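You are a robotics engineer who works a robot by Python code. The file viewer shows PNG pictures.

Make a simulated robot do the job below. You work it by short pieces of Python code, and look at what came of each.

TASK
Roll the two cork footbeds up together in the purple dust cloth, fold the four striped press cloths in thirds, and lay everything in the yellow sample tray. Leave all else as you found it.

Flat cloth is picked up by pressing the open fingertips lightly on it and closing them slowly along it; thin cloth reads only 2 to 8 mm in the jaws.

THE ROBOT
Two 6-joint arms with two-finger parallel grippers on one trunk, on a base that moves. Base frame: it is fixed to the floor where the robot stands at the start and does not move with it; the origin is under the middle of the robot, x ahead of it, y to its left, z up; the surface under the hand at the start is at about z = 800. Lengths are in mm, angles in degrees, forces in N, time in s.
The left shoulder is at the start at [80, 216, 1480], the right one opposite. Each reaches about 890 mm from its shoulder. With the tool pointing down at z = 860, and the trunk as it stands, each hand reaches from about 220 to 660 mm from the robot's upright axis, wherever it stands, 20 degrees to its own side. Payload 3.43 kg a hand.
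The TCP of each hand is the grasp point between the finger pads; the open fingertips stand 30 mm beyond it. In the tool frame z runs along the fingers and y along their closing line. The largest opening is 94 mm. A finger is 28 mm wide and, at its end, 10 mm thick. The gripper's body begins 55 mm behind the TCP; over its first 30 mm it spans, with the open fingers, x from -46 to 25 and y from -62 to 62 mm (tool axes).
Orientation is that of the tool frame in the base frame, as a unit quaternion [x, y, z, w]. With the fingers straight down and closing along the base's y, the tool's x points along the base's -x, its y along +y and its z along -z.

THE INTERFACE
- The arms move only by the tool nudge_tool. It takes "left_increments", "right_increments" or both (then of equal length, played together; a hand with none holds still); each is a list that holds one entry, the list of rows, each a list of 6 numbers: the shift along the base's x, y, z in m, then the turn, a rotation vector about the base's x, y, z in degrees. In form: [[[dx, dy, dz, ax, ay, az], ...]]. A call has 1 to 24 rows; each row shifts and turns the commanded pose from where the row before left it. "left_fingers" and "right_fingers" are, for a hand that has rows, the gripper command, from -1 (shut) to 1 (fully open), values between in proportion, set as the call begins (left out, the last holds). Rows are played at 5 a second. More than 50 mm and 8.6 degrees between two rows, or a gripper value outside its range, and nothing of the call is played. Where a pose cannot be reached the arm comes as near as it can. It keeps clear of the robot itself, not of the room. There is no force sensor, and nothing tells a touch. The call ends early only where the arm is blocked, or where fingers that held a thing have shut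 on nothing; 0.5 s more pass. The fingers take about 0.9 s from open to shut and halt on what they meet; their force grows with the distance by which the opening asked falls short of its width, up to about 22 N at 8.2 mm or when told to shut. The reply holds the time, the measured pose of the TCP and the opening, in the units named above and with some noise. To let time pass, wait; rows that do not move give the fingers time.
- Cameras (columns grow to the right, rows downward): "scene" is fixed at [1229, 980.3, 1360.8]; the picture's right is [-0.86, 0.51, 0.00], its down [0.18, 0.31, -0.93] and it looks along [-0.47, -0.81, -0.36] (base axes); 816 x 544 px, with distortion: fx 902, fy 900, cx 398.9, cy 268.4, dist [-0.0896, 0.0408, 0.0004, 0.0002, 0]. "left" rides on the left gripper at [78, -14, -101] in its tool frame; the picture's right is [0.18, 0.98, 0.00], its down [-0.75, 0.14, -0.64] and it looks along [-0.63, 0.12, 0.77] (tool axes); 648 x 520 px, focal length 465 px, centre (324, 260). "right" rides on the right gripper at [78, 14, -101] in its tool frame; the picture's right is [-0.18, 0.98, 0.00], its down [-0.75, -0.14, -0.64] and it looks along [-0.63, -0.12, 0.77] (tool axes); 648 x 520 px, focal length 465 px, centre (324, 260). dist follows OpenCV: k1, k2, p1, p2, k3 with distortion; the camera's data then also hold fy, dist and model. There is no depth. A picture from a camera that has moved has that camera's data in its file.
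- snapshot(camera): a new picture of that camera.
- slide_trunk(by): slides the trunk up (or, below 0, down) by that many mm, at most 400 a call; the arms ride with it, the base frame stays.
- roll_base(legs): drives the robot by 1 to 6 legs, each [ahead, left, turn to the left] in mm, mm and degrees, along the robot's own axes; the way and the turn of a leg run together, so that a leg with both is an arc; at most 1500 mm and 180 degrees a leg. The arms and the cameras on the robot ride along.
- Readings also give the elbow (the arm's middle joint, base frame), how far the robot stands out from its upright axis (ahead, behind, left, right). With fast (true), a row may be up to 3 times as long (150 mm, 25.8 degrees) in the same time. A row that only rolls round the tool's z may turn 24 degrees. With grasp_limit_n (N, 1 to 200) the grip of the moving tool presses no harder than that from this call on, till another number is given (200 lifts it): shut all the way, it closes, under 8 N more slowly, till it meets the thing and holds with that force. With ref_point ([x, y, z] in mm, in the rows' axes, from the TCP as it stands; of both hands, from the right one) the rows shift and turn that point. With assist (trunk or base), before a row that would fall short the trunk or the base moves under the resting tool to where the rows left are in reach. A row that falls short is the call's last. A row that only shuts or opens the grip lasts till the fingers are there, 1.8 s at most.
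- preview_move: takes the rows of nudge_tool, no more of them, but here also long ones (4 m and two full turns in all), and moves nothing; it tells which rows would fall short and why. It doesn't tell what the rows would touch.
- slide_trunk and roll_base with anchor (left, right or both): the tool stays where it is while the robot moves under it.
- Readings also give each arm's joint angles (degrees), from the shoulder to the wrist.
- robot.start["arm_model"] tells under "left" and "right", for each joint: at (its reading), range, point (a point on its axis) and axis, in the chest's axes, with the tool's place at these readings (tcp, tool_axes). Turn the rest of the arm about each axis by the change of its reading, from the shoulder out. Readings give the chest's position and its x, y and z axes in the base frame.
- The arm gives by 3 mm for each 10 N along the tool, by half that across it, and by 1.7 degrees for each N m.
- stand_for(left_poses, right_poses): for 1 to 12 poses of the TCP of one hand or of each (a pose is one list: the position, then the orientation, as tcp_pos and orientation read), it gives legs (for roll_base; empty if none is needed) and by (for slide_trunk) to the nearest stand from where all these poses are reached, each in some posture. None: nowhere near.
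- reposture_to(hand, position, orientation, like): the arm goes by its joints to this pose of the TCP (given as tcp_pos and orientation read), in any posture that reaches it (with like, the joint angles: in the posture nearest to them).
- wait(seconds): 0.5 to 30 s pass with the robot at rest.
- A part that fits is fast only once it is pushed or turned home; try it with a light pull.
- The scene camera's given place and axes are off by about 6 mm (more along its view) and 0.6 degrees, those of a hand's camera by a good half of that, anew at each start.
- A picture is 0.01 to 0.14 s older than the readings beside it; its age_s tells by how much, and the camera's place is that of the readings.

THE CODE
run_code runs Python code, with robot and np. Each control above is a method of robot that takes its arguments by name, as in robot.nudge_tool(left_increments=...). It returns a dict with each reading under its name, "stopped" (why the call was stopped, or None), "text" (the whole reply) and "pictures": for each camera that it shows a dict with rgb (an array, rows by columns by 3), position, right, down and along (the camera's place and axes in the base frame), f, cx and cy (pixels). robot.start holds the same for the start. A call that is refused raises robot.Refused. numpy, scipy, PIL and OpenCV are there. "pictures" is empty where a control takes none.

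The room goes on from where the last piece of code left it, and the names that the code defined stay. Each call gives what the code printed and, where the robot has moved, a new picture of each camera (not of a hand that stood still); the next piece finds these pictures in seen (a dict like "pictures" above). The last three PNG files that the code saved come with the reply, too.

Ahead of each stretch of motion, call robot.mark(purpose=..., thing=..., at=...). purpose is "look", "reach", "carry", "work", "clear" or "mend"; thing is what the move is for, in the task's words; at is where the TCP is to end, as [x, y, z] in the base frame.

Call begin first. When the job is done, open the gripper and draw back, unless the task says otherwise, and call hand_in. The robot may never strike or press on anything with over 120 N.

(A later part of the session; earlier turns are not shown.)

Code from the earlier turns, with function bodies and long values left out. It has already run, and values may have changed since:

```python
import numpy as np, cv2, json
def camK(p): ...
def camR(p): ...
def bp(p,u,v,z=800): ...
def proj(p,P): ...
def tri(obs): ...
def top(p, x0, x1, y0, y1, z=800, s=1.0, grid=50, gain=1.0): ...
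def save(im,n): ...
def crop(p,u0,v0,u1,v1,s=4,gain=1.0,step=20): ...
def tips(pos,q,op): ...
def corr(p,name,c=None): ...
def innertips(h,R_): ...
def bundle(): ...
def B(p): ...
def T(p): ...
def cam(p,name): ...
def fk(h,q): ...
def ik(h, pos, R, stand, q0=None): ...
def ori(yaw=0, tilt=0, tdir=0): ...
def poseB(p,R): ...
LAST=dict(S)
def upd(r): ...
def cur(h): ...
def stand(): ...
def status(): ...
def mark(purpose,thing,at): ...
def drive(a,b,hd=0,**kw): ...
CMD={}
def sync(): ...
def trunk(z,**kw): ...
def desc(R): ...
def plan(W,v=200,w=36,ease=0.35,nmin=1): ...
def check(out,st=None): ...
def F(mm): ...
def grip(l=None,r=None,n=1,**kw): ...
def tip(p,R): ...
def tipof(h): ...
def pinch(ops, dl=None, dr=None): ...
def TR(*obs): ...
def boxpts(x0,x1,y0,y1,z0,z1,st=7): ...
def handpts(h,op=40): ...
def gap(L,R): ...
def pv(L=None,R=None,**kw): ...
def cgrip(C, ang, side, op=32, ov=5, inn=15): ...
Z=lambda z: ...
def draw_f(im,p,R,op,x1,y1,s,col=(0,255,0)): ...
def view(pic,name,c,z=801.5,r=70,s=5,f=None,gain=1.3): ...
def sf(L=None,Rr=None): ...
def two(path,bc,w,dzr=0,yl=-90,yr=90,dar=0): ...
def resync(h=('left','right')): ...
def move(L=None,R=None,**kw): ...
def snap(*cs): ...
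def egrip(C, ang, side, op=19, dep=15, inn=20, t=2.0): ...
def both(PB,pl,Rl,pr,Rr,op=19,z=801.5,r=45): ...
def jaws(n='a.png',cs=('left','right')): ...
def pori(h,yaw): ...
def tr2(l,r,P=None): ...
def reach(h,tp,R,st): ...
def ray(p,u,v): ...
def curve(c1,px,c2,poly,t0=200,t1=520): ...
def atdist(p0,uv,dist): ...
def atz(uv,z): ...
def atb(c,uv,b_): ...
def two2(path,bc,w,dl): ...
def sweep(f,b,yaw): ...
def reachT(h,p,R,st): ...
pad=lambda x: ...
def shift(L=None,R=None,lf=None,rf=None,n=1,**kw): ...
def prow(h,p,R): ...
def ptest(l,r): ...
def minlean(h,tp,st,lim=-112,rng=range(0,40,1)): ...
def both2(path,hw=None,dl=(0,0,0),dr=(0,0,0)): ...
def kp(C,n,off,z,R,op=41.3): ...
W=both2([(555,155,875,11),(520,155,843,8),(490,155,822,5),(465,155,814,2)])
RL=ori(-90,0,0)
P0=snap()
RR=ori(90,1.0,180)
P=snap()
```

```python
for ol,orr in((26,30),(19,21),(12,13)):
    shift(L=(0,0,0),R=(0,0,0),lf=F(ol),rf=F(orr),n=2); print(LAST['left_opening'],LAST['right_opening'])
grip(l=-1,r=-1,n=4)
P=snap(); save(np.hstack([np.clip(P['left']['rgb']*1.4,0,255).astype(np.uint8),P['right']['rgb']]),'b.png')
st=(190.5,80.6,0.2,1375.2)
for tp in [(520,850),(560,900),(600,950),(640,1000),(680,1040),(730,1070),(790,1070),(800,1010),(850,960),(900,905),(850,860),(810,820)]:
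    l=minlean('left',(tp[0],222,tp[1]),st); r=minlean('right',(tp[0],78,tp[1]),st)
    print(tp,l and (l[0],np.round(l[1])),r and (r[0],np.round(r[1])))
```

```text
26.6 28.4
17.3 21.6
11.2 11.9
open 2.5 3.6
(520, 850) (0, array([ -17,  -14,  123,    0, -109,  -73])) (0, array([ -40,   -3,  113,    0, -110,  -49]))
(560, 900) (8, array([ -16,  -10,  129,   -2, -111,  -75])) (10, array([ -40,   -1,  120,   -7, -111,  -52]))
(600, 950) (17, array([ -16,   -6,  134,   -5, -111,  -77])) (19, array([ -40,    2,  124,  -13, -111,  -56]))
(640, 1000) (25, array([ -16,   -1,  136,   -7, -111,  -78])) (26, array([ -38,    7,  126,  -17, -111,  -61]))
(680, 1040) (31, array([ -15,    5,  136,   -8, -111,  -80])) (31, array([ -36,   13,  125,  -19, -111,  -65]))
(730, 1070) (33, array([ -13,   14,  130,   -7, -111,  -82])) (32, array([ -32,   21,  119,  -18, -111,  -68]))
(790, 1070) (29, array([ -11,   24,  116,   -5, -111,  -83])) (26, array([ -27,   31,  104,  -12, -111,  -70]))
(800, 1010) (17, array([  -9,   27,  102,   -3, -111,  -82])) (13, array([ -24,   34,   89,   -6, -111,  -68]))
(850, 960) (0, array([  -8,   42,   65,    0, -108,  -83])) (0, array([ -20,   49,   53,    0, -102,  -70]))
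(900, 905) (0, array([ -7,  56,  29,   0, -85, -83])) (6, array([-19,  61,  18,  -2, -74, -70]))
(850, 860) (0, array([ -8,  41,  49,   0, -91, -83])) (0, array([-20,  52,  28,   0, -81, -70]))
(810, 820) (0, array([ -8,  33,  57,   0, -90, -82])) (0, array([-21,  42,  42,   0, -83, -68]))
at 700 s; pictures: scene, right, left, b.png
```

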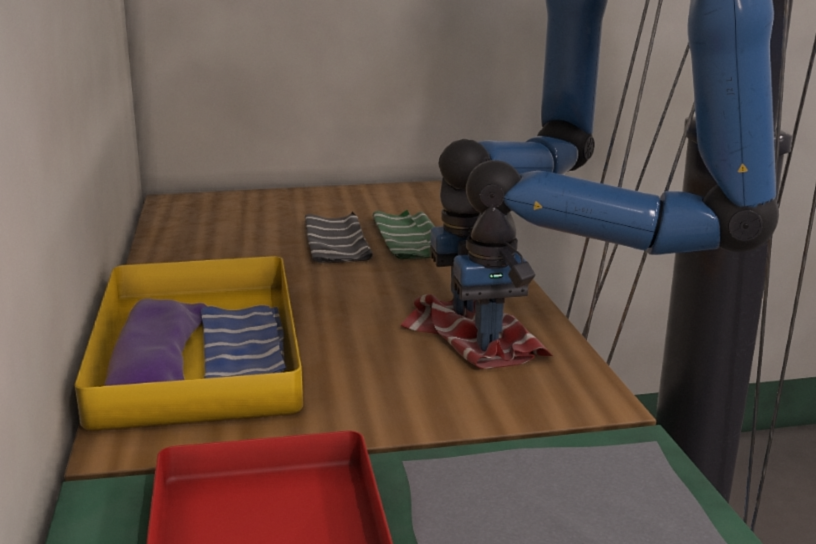

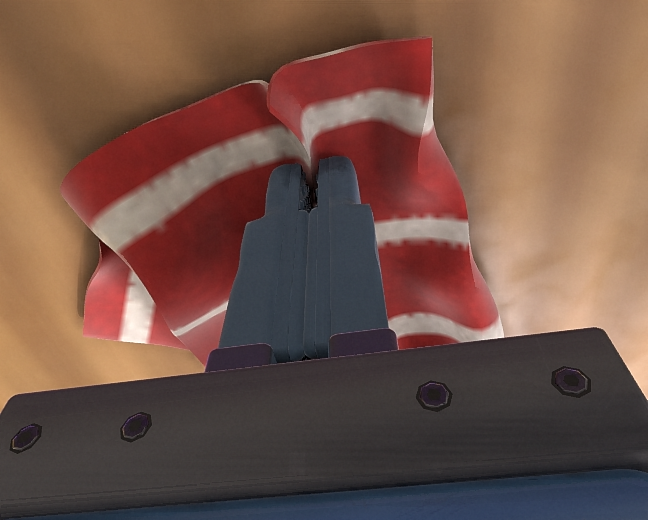

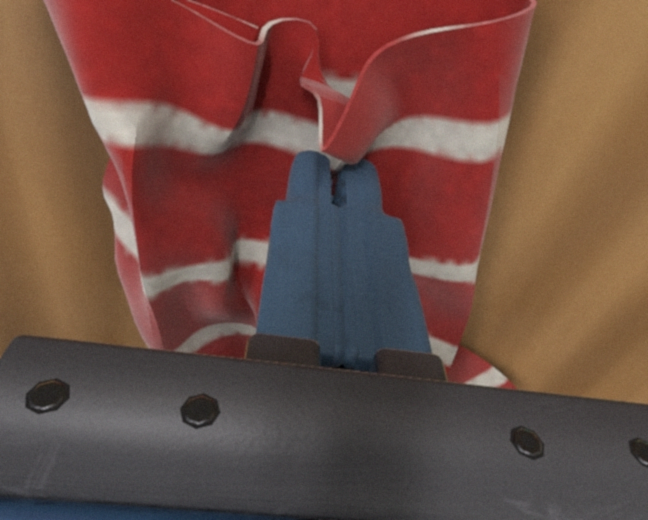

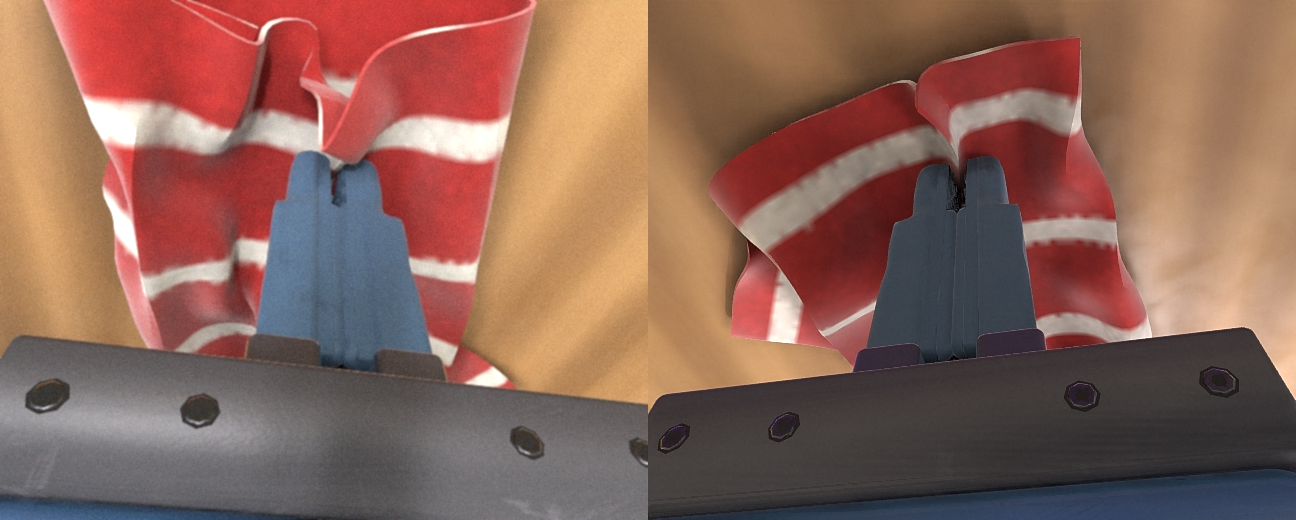

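```python
mark('carry','red press cloth',(808,150,850))
def both3(path): return dict(L=[tip(np.array([a,b+hw,z]),ori(-90,t,0)) for a,b,z,t,hw in path],R=[tip(np.array([a,b-hw,z]),ori(90,t,0)) for a,b,z,t,hw in path])
W=both3([(505,146,825,0,68),(525,147,860,4,71),(560,148,905,12,73),(600,150,955,21,74.5),(640,150,1002,27,74.5),(675,150,1040,32,74.5)])
pv(**W,v=140); move(**W,v=140); status()
P=snap(); save(crop(P['scene'],280,140,480,370,s=4,gain=1.5,step=20),'a.png')
```

```text
rows 13 gaps [34, 34, 36, 40, 43, 45, 46, 48, 48, 49, 49, 48, 48, 48] 48
min b {'left': 163, 'right': -26}
every row is in reach
left at [ 658.7  223.9 1067.8] err [-0.4 -0.6  2.4] (-90.0, 32.0, -1) open 2.5
right at [ 659.    75.2 1066.3] err [-0.1 -0.3  0.9] (90.3, 31.9, 0) open 2.2
left [ 658.7  223.9 1067.8] (-90.0, 32.0, -1) open 2.5 q [-14.2, 3.9, 0.0, 137.6, -7.7, -110.1, -80.4]
right [ 659.    75.2 1066.3] (90.3, 31.9, 0) open 2.2 q [-36.9, 11.9, 0.0, 126.3, -19.6, -110.4, -64.9]
stand [ 190.5   80.6    0.2 1375.1] clock 703.4
at 704 s; pictures: scene, right, left, a.png
```

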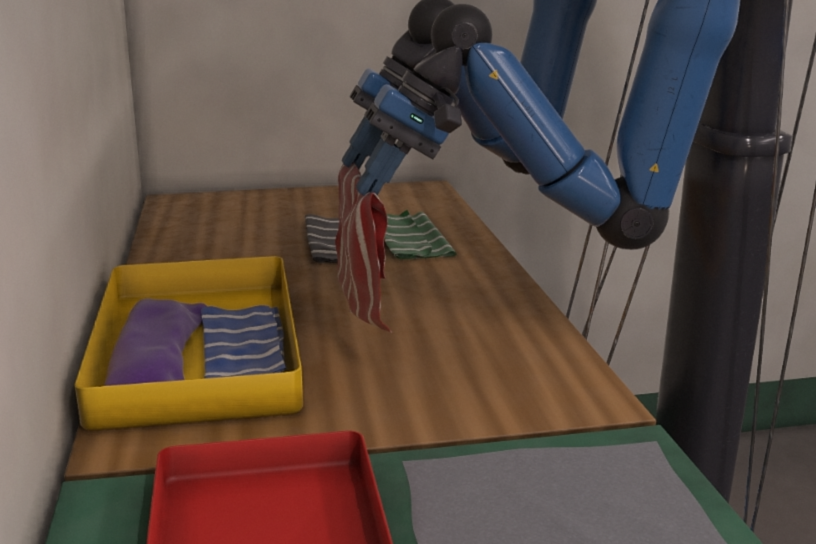

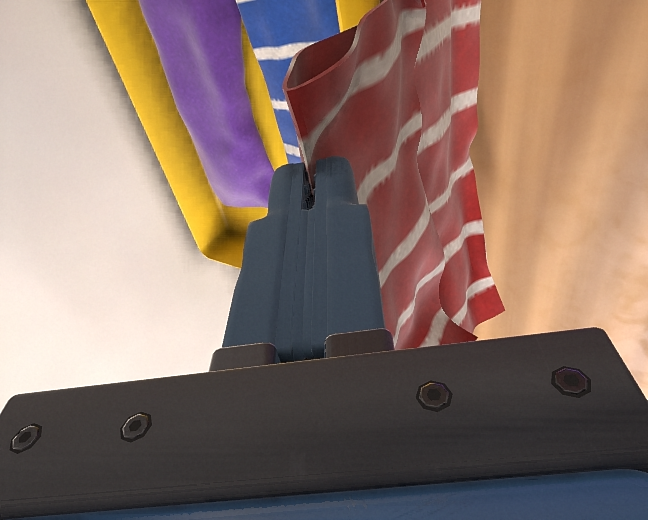

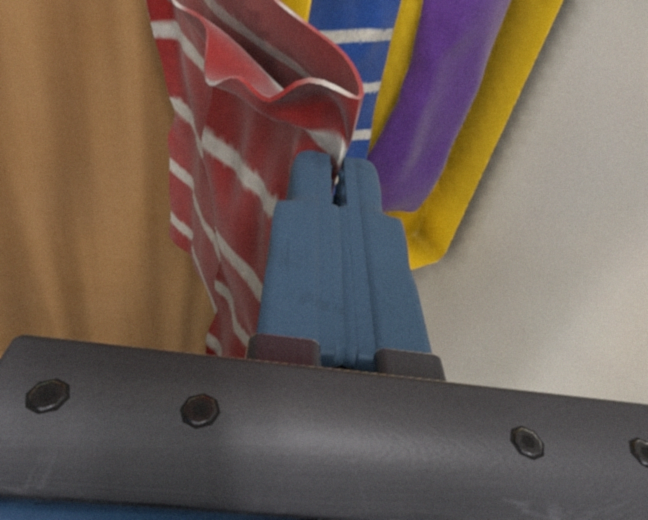

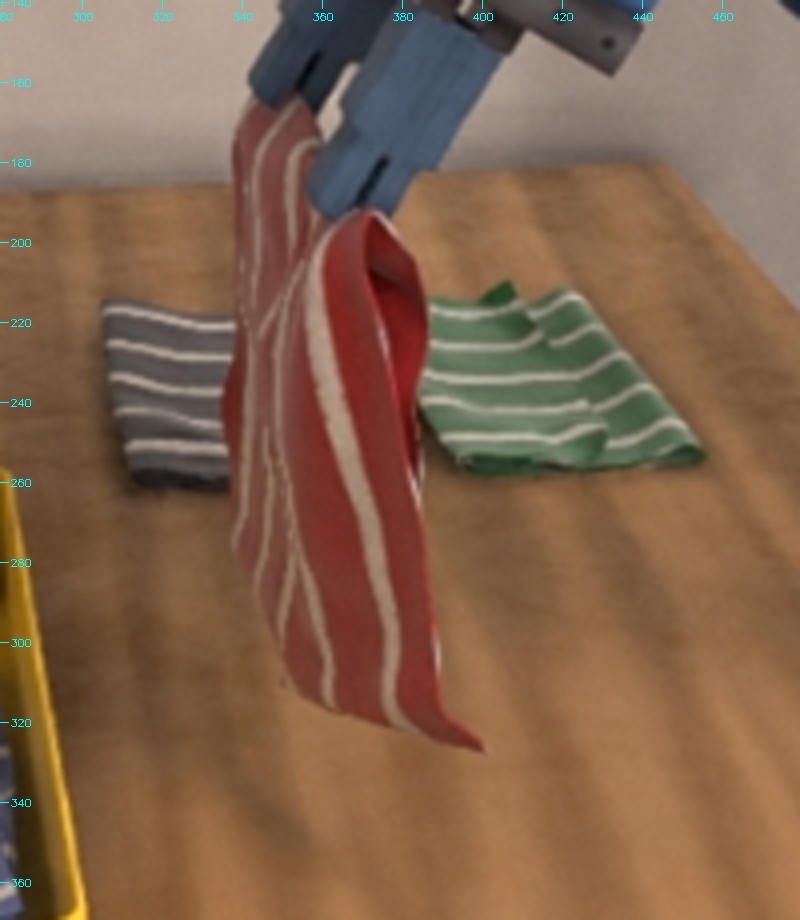

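```python
save(crop(P['right'],340,0,540,360,s=3,gain=1.3),'b.png')
save(crop(P['left'],120,0,320,360,s=3,gain=1.7),'c.png')
TR((P,'scene',401,327),(P,'right',504,312))
TR((P,'scene',379,321),(P,'right',494,284))
TR((P,'scene',362,317),(P,'right',483,226))
```

```text
[643.2 283.6 877.7] [array([-5.3, -0.1]), array([8.8, 3.5])]
[660.1 257.  875.7] [array([0.4, 0. ]), array([-0.8, -0.3])]
[675.3 213.4 863.5] [array([1.4, 0.2]), array([-2.7, -0.7])]
at 704 s; pictures: b.png, c.png
```

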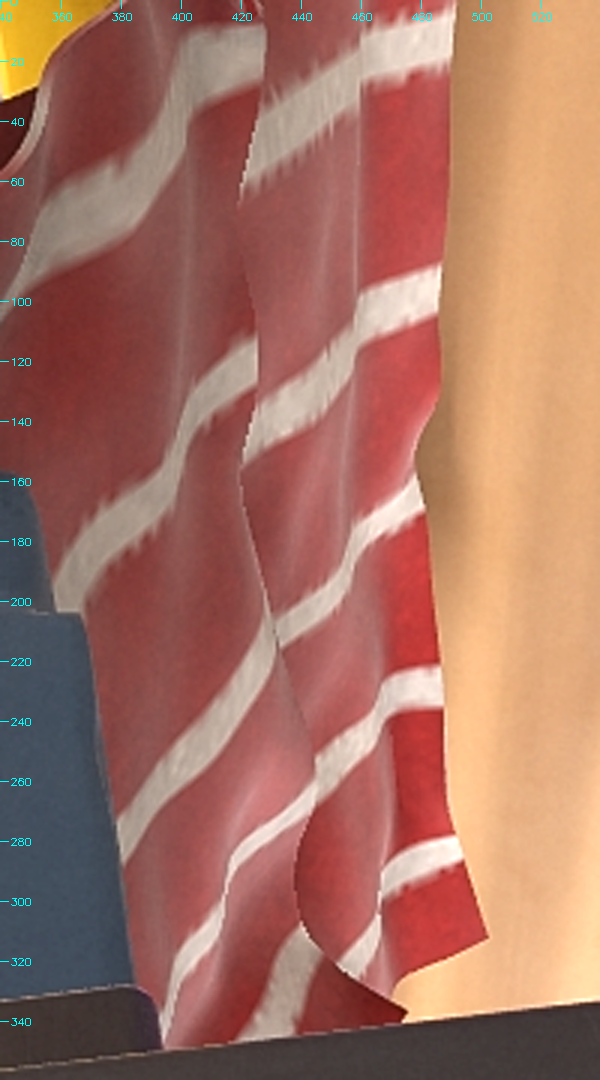

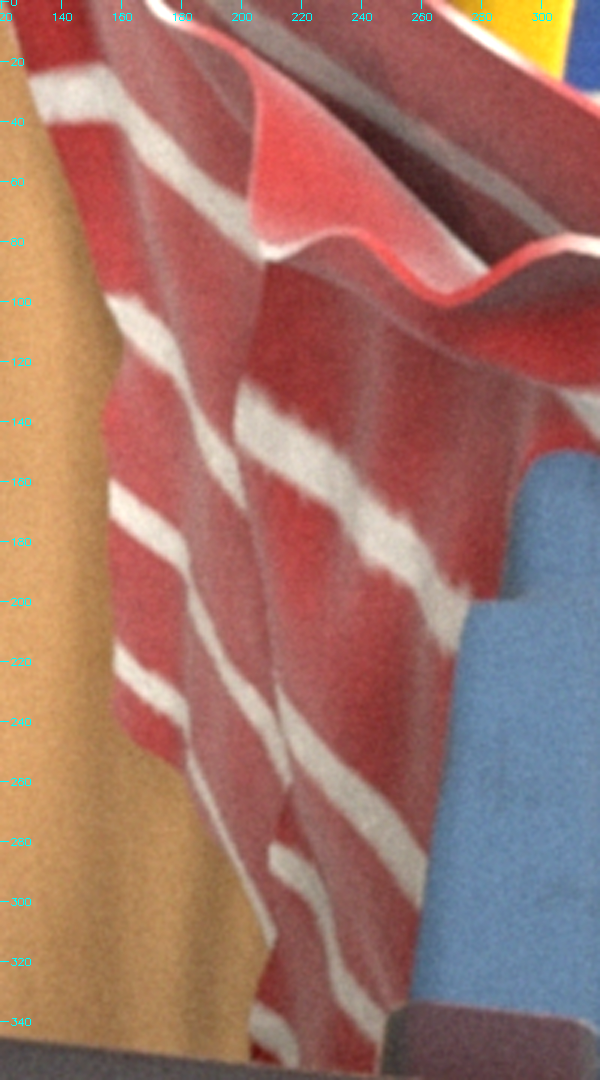

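```python
print('long')
for r,l in [((487,228),(131,32)),((479,164),(157,104)),((486,96),(156,165)),((490,12),(158,220))]: TR((P,'right',*r),(P,'left',*l))
print('short')
for r,l in [((443,313),(207,84)),((444,268),(199,137)),((430,213),(212,236)),((425,122),(210,285)),((427,18),(203,340))]: TR((P,'right',*r),(P,'left',*l))
print(tipof('left'),tipof('right'))
```

```text
long
[666.4 214.3 863.3] [array([5.6, 0.4]), array([7.7, 1. ])]
[679.3 168.8 852.9] [array([ 2.7, -0. ]), array([3. , 0.2])]
[678.  122.4 847.9] [array([ 2.8, -0.1]), array([2.5, 0.1])]
[678.   73.7 846.6] [array([ 3.4, -0.4]), array([2.6, 0. ])]
short
[671.4 220.9 948.8] [array([-0.3, -0. ]), array([-0.4, -0. ])]
[672.9 190.8 939.3] [array([ 1.4, -0. ]), array([1.7, 0.2])]
[674.6 140.1 954.1] [array([ 0.4, -0. ]), array([0.3, 0. ])]
[678.6  94.  945.5] [array([ 1. , -0.1]), array([0.8, 0. ])]
[673.9  47.5 949.2] [array([ 1.8, -0.3]), array([1.1, 0. ])]
[ 674.58931361  223.6966715  1042.34715731] [ 674.84539776   75.28954623 1040.82874692]
at 704 s; pictures: none, as the robot has not moved
```

```python
def both4(path,hw=74.3):  # a,b,z,lean, left dz, left da
    return dict(L=[tip(np.array([a+da,b+hw,z+dz]),ori(-90,t,0)) for a,b,z,t,dz,da in path],R=[tip(np.array([a,b-hw,z]),ori(90,t,0)) for a,b,z,t,dz,da in path])
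W=both4([(705,150,1068,35,-5,0),(750,149,1078,34,-10,0),(790,148,1070,30,-10,0),(794,148,1035,24,-10,0),(795,148,1003,18,-10,0)])
pv(**W,v=110); move(**W,v=110); status()
P=snap(); save(crop(P['scene'],170,150,350,400,s=4,gain=1.5,step=20),'a.png')
```

```text
rows 11 gaps [48, 48, 48, 48, 48, 48, 48, 48, 48, 48, 48, 48] 48
min b {'left': 172, 'right': -28}
every row is in reach
left at [ 784.4  221.2 1023.6] err [-1.3 -1.1  2.1] (-90.2, 18.4, -1) open 2.5
right at [ 785.3   72.9 1032.6] err [-0.4 -0.8  1.1] (90.4, 18.1, 0) open 2.2
left [ 784.4  221.2 1023.6] (-90.2, 18.4, -1) open 2.5 q [-9.3, 23.5, 0.0, 103.2, -2.9, -108.5, -82.2]
right [ 785.3   72.9 1032.6] (90.4, 18.1, 0) open 2.2 q [-24.8, 30.1, 0.0, 94.0, -7.8, -107.4, -69.0]
stand [ 190.1   80.4    0.2 1375.1] clock 709.0
at 710 s; pictures: scene, right, left, a.png
```

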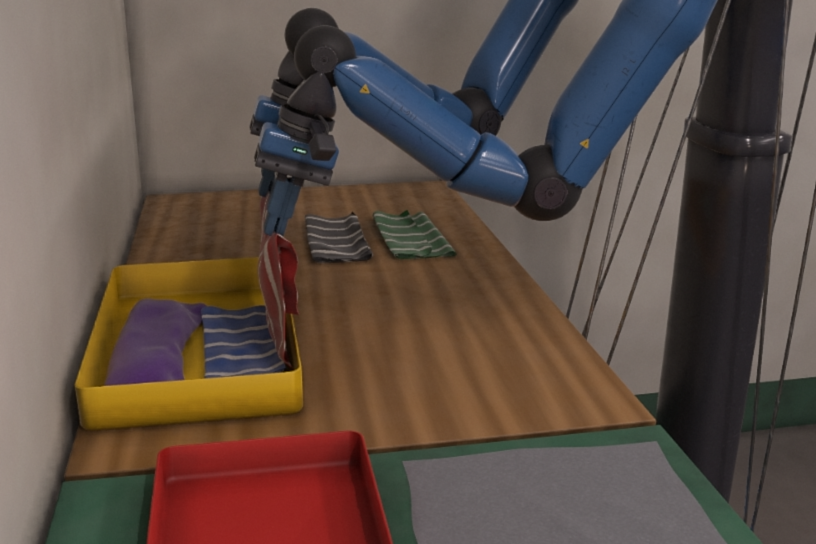

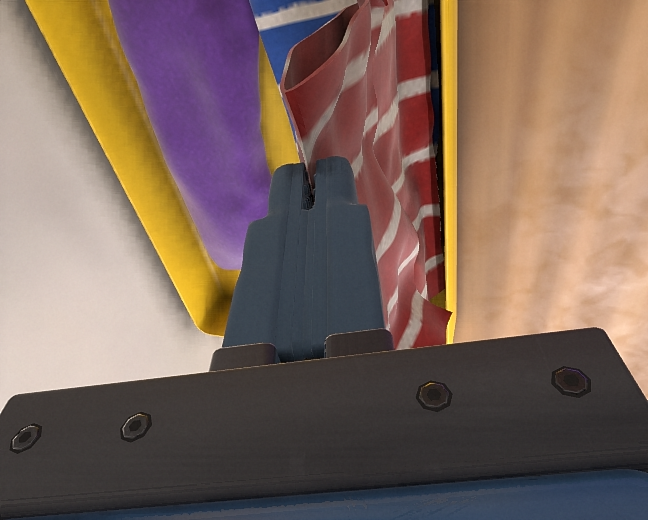

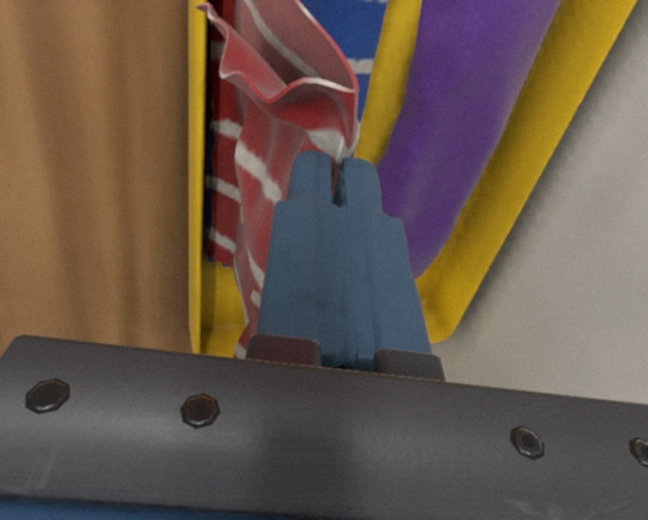

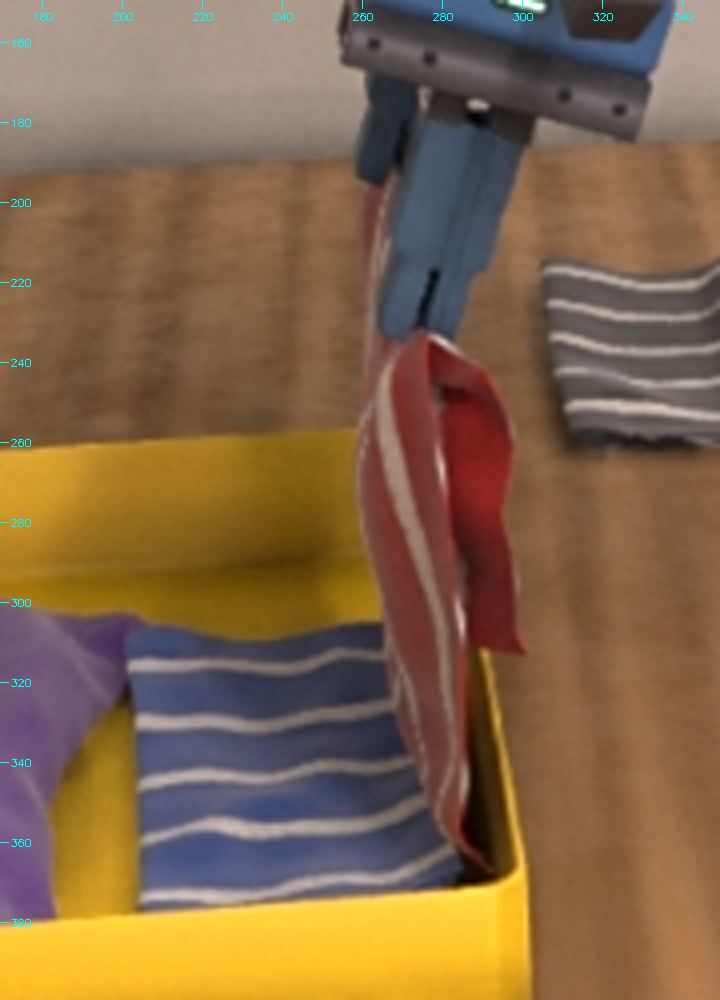

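```python
mark('work','red press cloth',(808,150,850))
W=both4([(806,148,988,16,-10,0),(835,148,960,13,-10,0),(866,148,930,11,-10,0),(896,148,901,10,-10,0)])
pv(**W,v=70); move(**W,v=70); status()
P=snap(); save(crop(P['scene'],150,220,330,400,s=5,gain=1.5,step=20),'a.png')
save(np.hstack([view(P,'left',(845,200),z=809,r=90,s=4,gain=1.3),view(P,'right',(845,100),z=809,r=90,s=4,gain=1.1)]),'c.png')
```

```text
rows 13 gaps [48, 48, 48, 48, 48, 48, 48, 48, 48, 48, 48, 48, 48, 48] 48
min b {'left': 172, 'right': -28}
every row is in reach
left at [890.7 221.5 922.1] err [-0.1 -0.8  1.6] (-90.0, 10.1, -1) open 2.5
right at [890.2  73.7 931.1] err [-0.6 -0.   0.6] (89.9, 10.3, 2) open 2.2
left [890.7 221.5 922.1] (-90.0, 10.1, -1) open 2.5 q [-7.1, 41.8, 0.0, 53.9, -1.1, -85.7, -82.8]
right [890.2  73.7 931.1] (89.9, 10.3, 2) open 2.2 q [-19.7, 50.1, 0.0, 39.6, -3.2, -80.0, -70.1]
stand [ 190.6   80.7    0.2 1375.1] clock 713.5
at 714 s; pictures: scene, right, left, a.png, c.png
```

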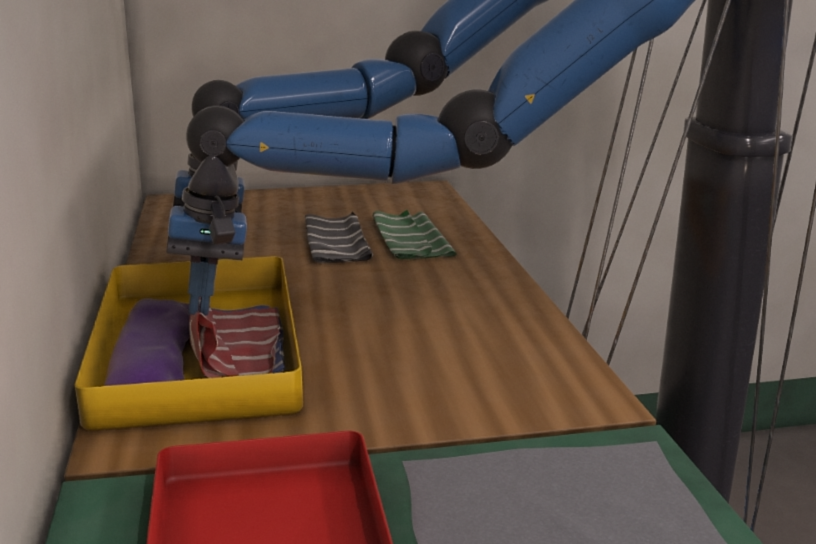

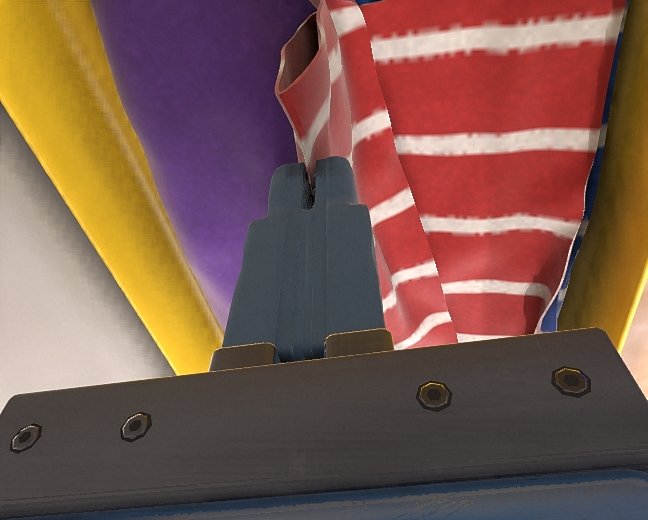

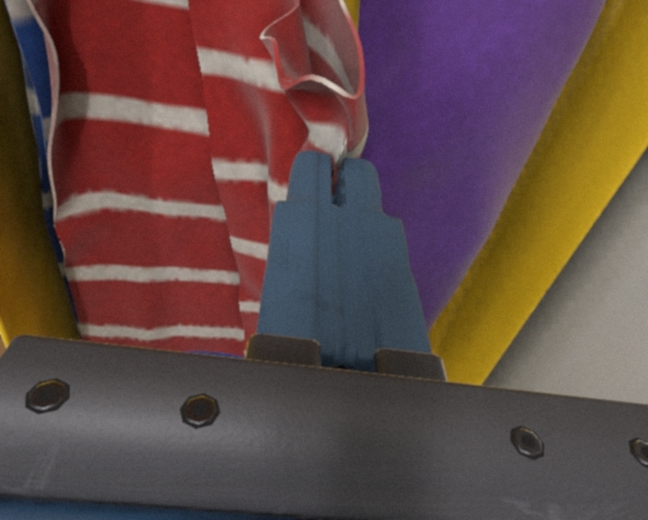

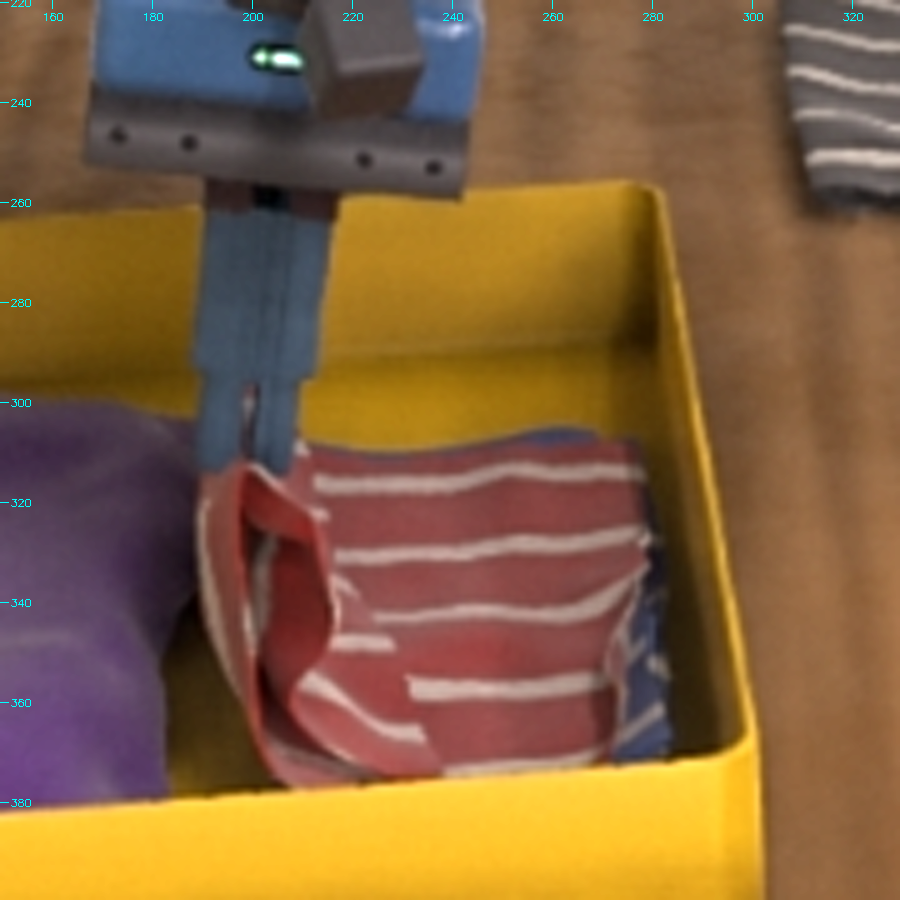

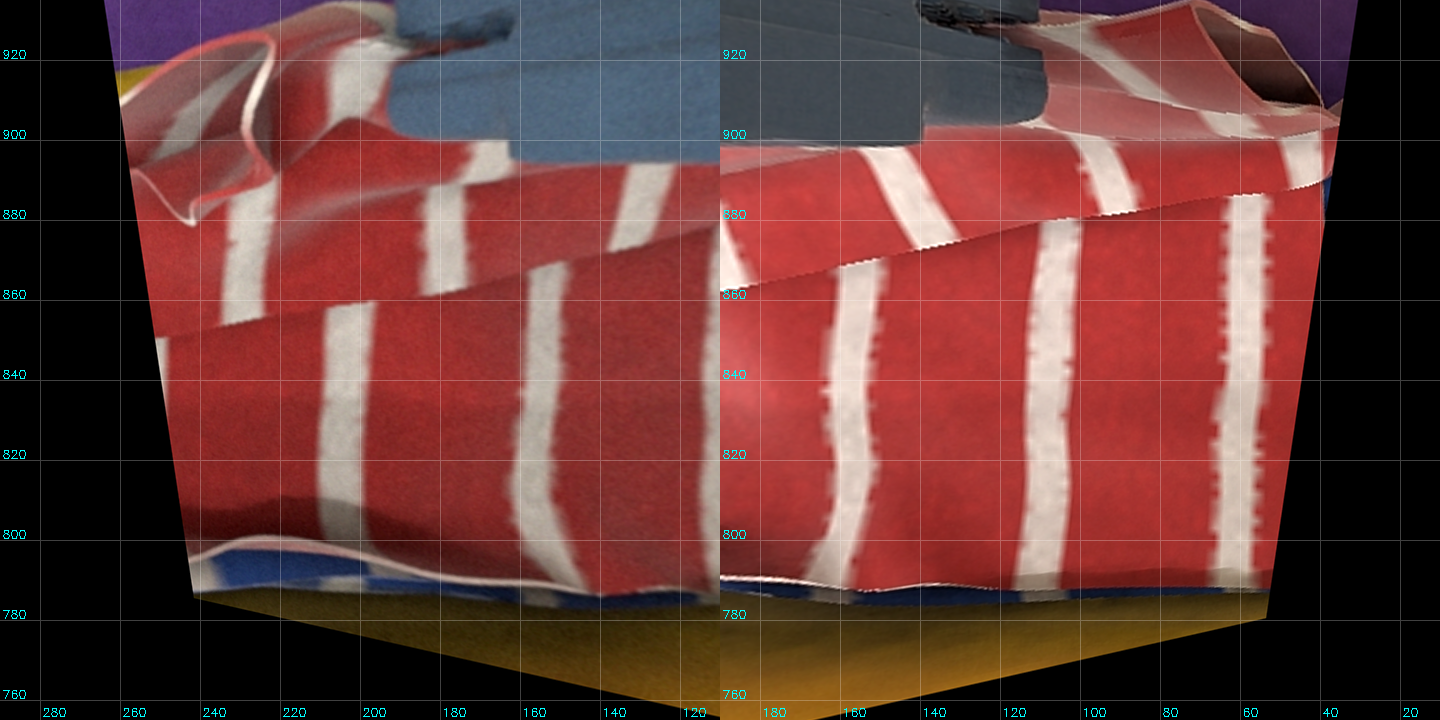

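```python
for tp in [(600,1050),(550,1030),(520,1005),(500,990),(520,970),(560,930),(600,890),(640,850),(680,812)]:
    l=minlean('left',(tp[0],222,tp[1]-10),st,rng=range(0,60)); r=minlean('right',(tp[0],74,tp[1]),st,rng=range(0,60))
    print(tp,l and (l[0],np.round(l[1])),r and (r[0],np.round(r[1])))
```

```text
(600, 1050) None (37, array([ -48,    2,  139,  -29, -111,  -60]))
(550, 1030) None (37, array([ -56,   -5,  142,  -33, -111,  -52]))
(520, 1005) (57, array([-55, -44, 147, -47, -69, -32])) (34, array([ -60,   -9,  141,  -31, -111,  -47]))
(500, 990) (53, array([-60, -46, 147, -46, -74, -28])) (32, array([ -63,  -11,  141,  -31, -111,  -43]))
(520, 970) (18, array([ -23,  -19,  146,   -7, -110,  -71])) (26, array([ -55,   -8,  137,  -23, -111,  -47]))
(560, 930) (12, array([ -17,  -12,  134,   -4, -110,  -75])) (16, array([ -43,   -3,  126,  -12, -111,  -52]))
(600, 890) (4, array([ -14,   -3,  118,   -1, -111,  -77])) (6, array([ -34,    5,  111,   -4, -111,  -57]))
(640, 850) (0, array([ -12,    4,  103,    0, -107,  -79])) (0, array([ -29,   12,   95,    0, -107,  -60]))
(680, 812) (0, array([-11,  10,  89,   0, -99, -80])) (0, array([-27,  17,  81,   0, -98, -63]))
at 714 s; pictures: none, as the robot has not moved
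```

```python
mark('mend','red press cloth',(690,150,835))
W=both4([(860,148,937,11,-10,0),(825,148,975,14,-10,0),(812,148,988,16,-10,0)])
move(**W,v=120)
trunk(1470)
W=both4([(740,149,1082,20,-10,0),(660,150,1070,24,-10,0),(570,150,1035,22,-10,0),(520,150,1003,18,-10,0)])
pv(**W,v=150); move(**W,v=150); status()
P=snap(); save(crop(P['scene'],400,150,600,400,s=4,gain=1.5,step=20),'a.png')
```

```text
left at [ 803.2  221.4 1008.2] err [-0.5 -0.9  1.4] (-90.1, 16.1, 0) open 2.5
right at [ 803.6   73.  1017.2] err [-0.2 -0.7  0.4] (90.4, 16.1, 1) open 2.2
rows 13 gaps [48, 48, 48, 48, 48, 48, 48, 48, 48, 48, 48, 48, 48, 48] 48
min b {'left': 171, 'right': -29}
every row is in reach
left at [ 510.6  224.2 1022.7] err [-0.1 -0.1  1.2] (-90.2, 18.4, 0) open 2.5
right at [ 510.3   74.9 1032.3] err [-0.4 -0.8  0.8] (89.9, 18.2, 0) open 2.2
left [ 510.6  224.2 1022.7] (-90.2, 18.4, 0) open 2.5 q [-22.1, -24.6, 0.0, 137.9, -6.8, -96.0, -69.7]
right [ 510.3   74.9 1032.3] (89.9, 18.2, 0) open 2.2 q [-50.1, -9.3, 0.0, 128.0, -14.4, -106.3, -45.4]
stand [ 190.4   80.5    0.2 1470.6] clock 721.0
at 722 s; pictures: scene, right, left, a.png
```

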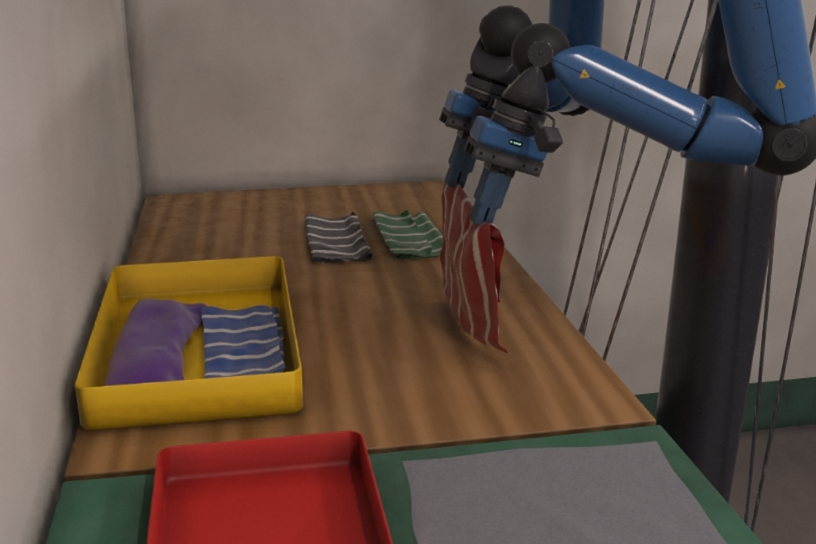

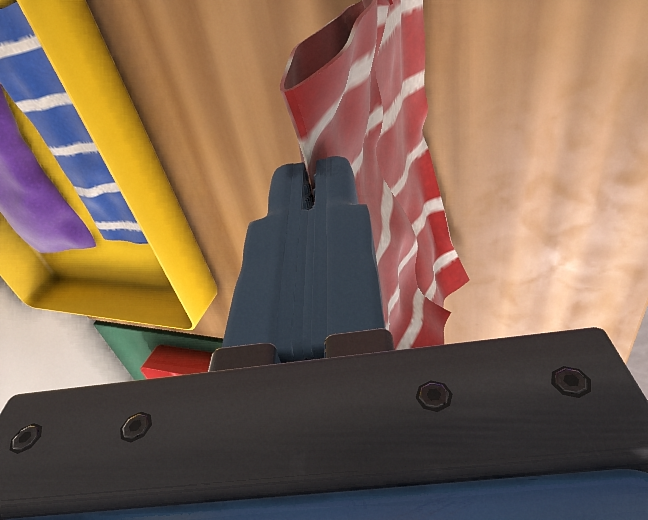

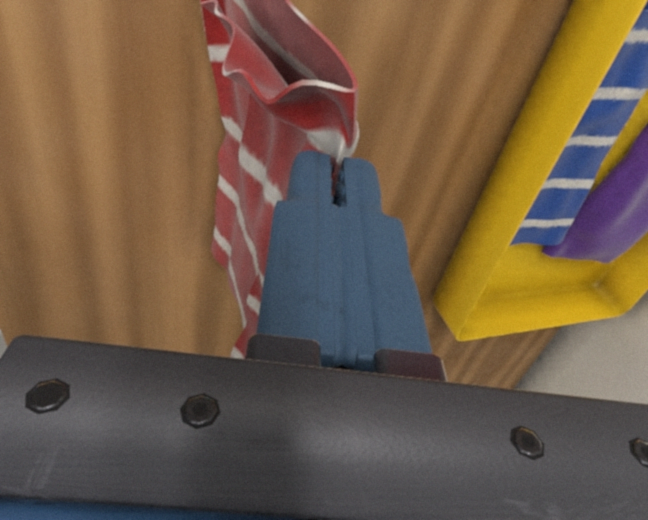

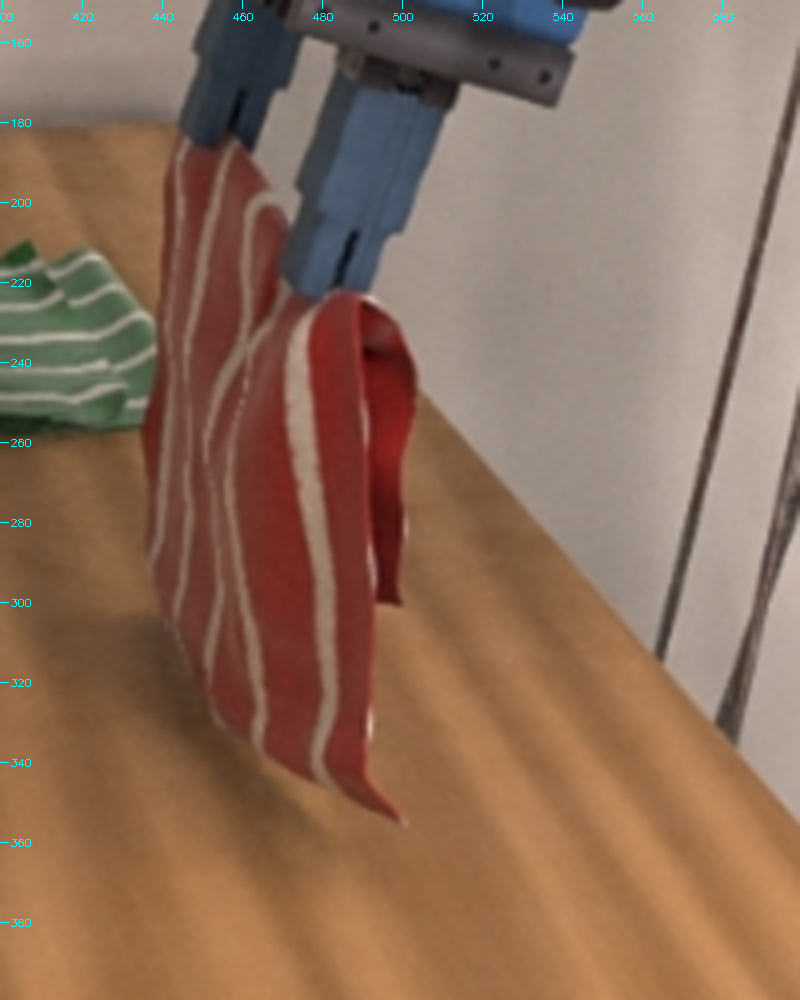

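```python
W=both4([(520,150,990,16,-10,0),(560,150,947,12,-10,0),(620,150,887,6,-10,0),(670,150,838,2,-7,-5),(700,150,815,0,-2,-12),(694,150,809,0,0,-6),(680,150,804,0,0,8)])
pv(**W,v=110); move(**W,v=110); status()
shift(L=(10,0,3),R=(10,0,3),lf=F(39),rf=F(39),n=3)
shift(L=(-8,0,28),R=(-4,0,28),n=2)
P=snap(); save(crop(P['scene'],300,230,540,400,s=4,gain=1.5,step=20),'a.png')
save(np.hstack([view(P,'left',(650,215),z=803,r=100,s=3.6,gain=1.3),view(P,'right',(650,85),z=803,r=100,s=3.6,gain=1.1)]),'c.png'); status()
```

```text
rows 16 gaps [48, 48, 48, 48, 48, 48, 48, 48, 48, 48, 48, 48, 48, 48, 48, 48, 48] 48
min b {'left': 174, 'right': -26}
every row is in reach
left at [687.1 224.  836. ] err [-0.9 -0.3  2. ] (-90.0, 0.6, 2) open 2.5
right at [679.4  75.7 835.3] err [-0.6  0.   1.3] (90.0, 0.2, 10) open 2.2
left [687.1 224.  836. ] (-90.0, 0.6, 2) open 2.5 q [-9.7, 12.3, 0.0, 69.1, 0.0, -81.0, -80.2]
right [679.4  75.7 835.3] (90.0, 0.2, 10) open 2.2 q [-27.3, 19.9, 0.0, 58.0, -0.1, -77.8, -62.7]
stand [ 188.9   80.3    0.2 1470.6] clock 725.4
left [689.  224.5 865.2] (-90.0, 0.6, 2) open 39.6 q [-9.6, 11.3, 0.0, 75.9, 0.0, -86.8, -80.3]
right [685.2  75.6 865.2] (90.0, 0.0, 0) open 39.2 q [-27.0, 19.1, 0.0, 64.8, 0.0, -83.9, -63.1]
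stand [ 190.    80.5    0.2 1470.5] clock 727.4
at 727 s; pictures: scene, right, left, a.png, c.png
```

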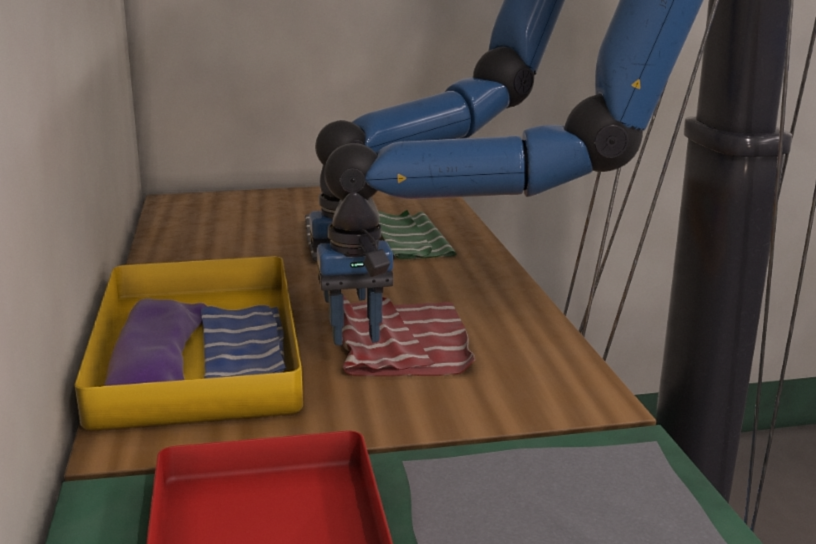

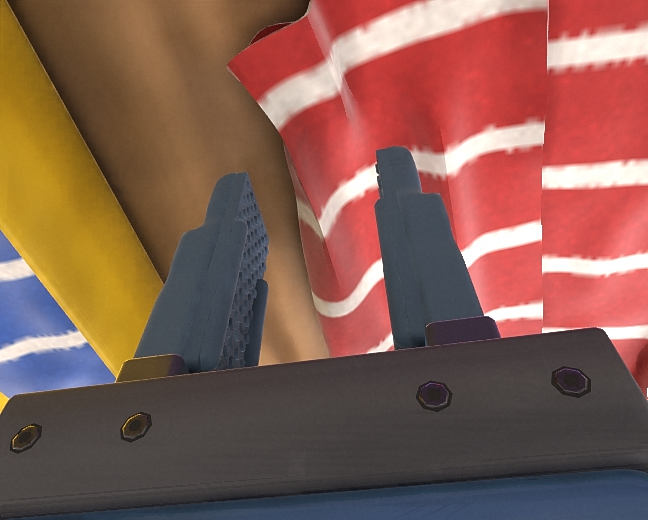

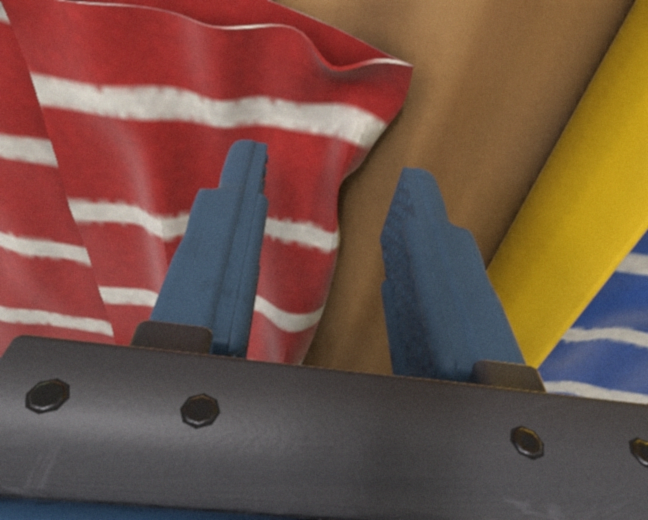

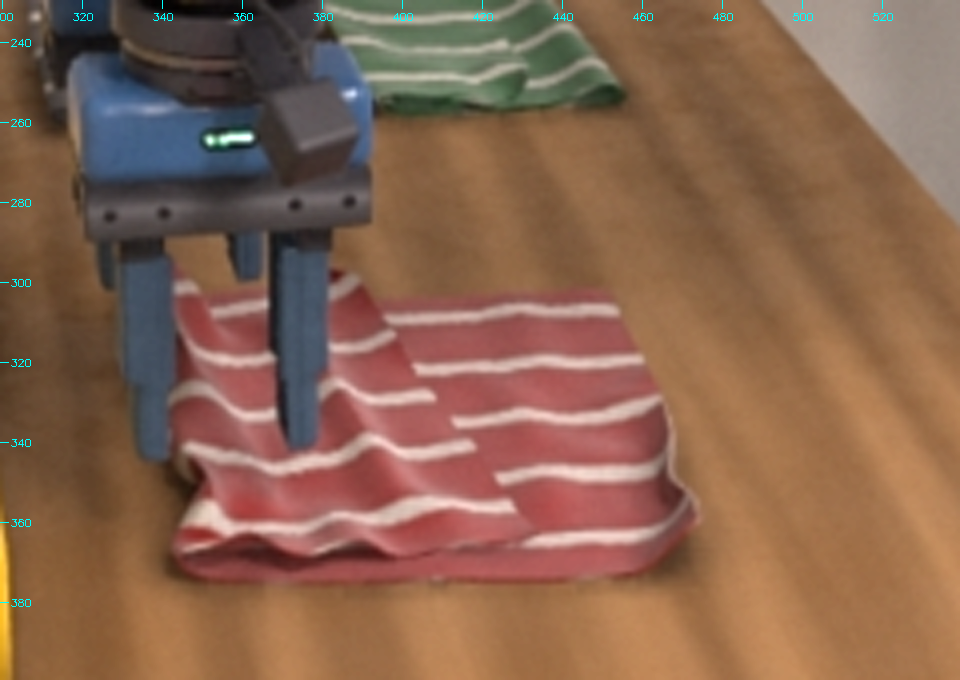

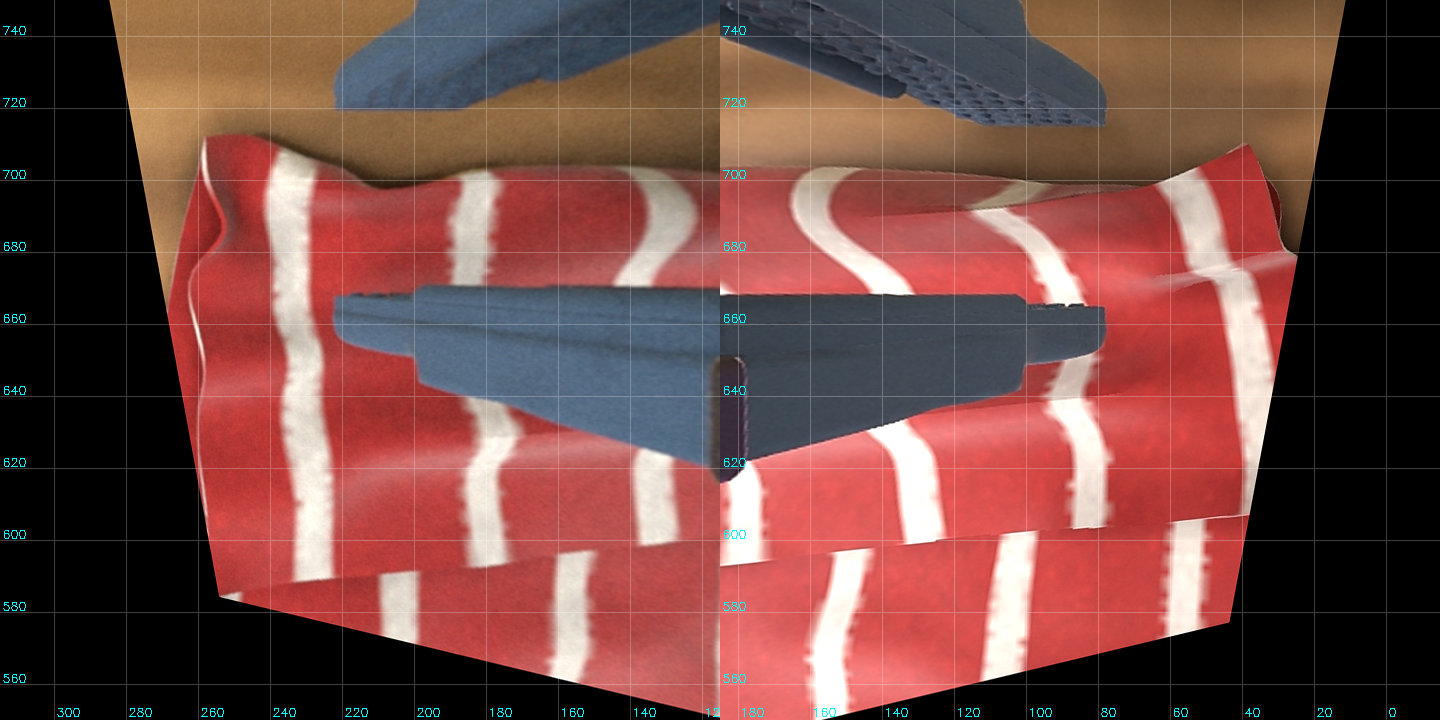

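```python
RL=ori(-90,0,0); RR=ori(90,0,0)
move(L=[((662,216,855),RL),((651,213,838),RL),((650,213,830.6),RL)],R=[((672,68,856),RR),((665,65,838),RR),((664,65,830.6),RR)],v=80,nmin=4)
shift(L=(-24,1,0),R=(-42,1,0),n=4)
P0=snap()
shift(L=(6,0,22),R=(6,0,22),n=2)
P=snap(); save(crop(P['scene'],300,230,540,400,s=4,gain=1.5,step=20),'a.png')
save(np.hstack([view(P,'left',(625,215),z=803,r=90,s=4,gain=1.3),view(P,'right',(625,75),z=803,r=90,s=4,gain=1.1)]),'c.png'); status()
```

```text
left at [649.7 213.  832.2] err [-0.3 -0.   1.6] (-90.0, 0.3, 28) open 38.5
right at [663.5  64.9 832.8] err [-0.5 -0.1  2.2] (90.0, 0.4, -17) open 39.2
left [631.7 214.2 853.2] (-90.0, 0.1, 55) open 38.9 q [-12.8, 2.7, 0.0, 84.6, -0.1, -87.2, -77.1]
right [627.5  65.4 853.3] (90.0, 0.0, 0) open 39.2 q [-29.4, 9.4, 0.0, 76.3, 0.0, -85.7, -60.7]
stand [ 190.5   80.6    0.2 1470.5] clock 731.8
at 732 s; pictures: scene, right, left, a.png, c.png
```

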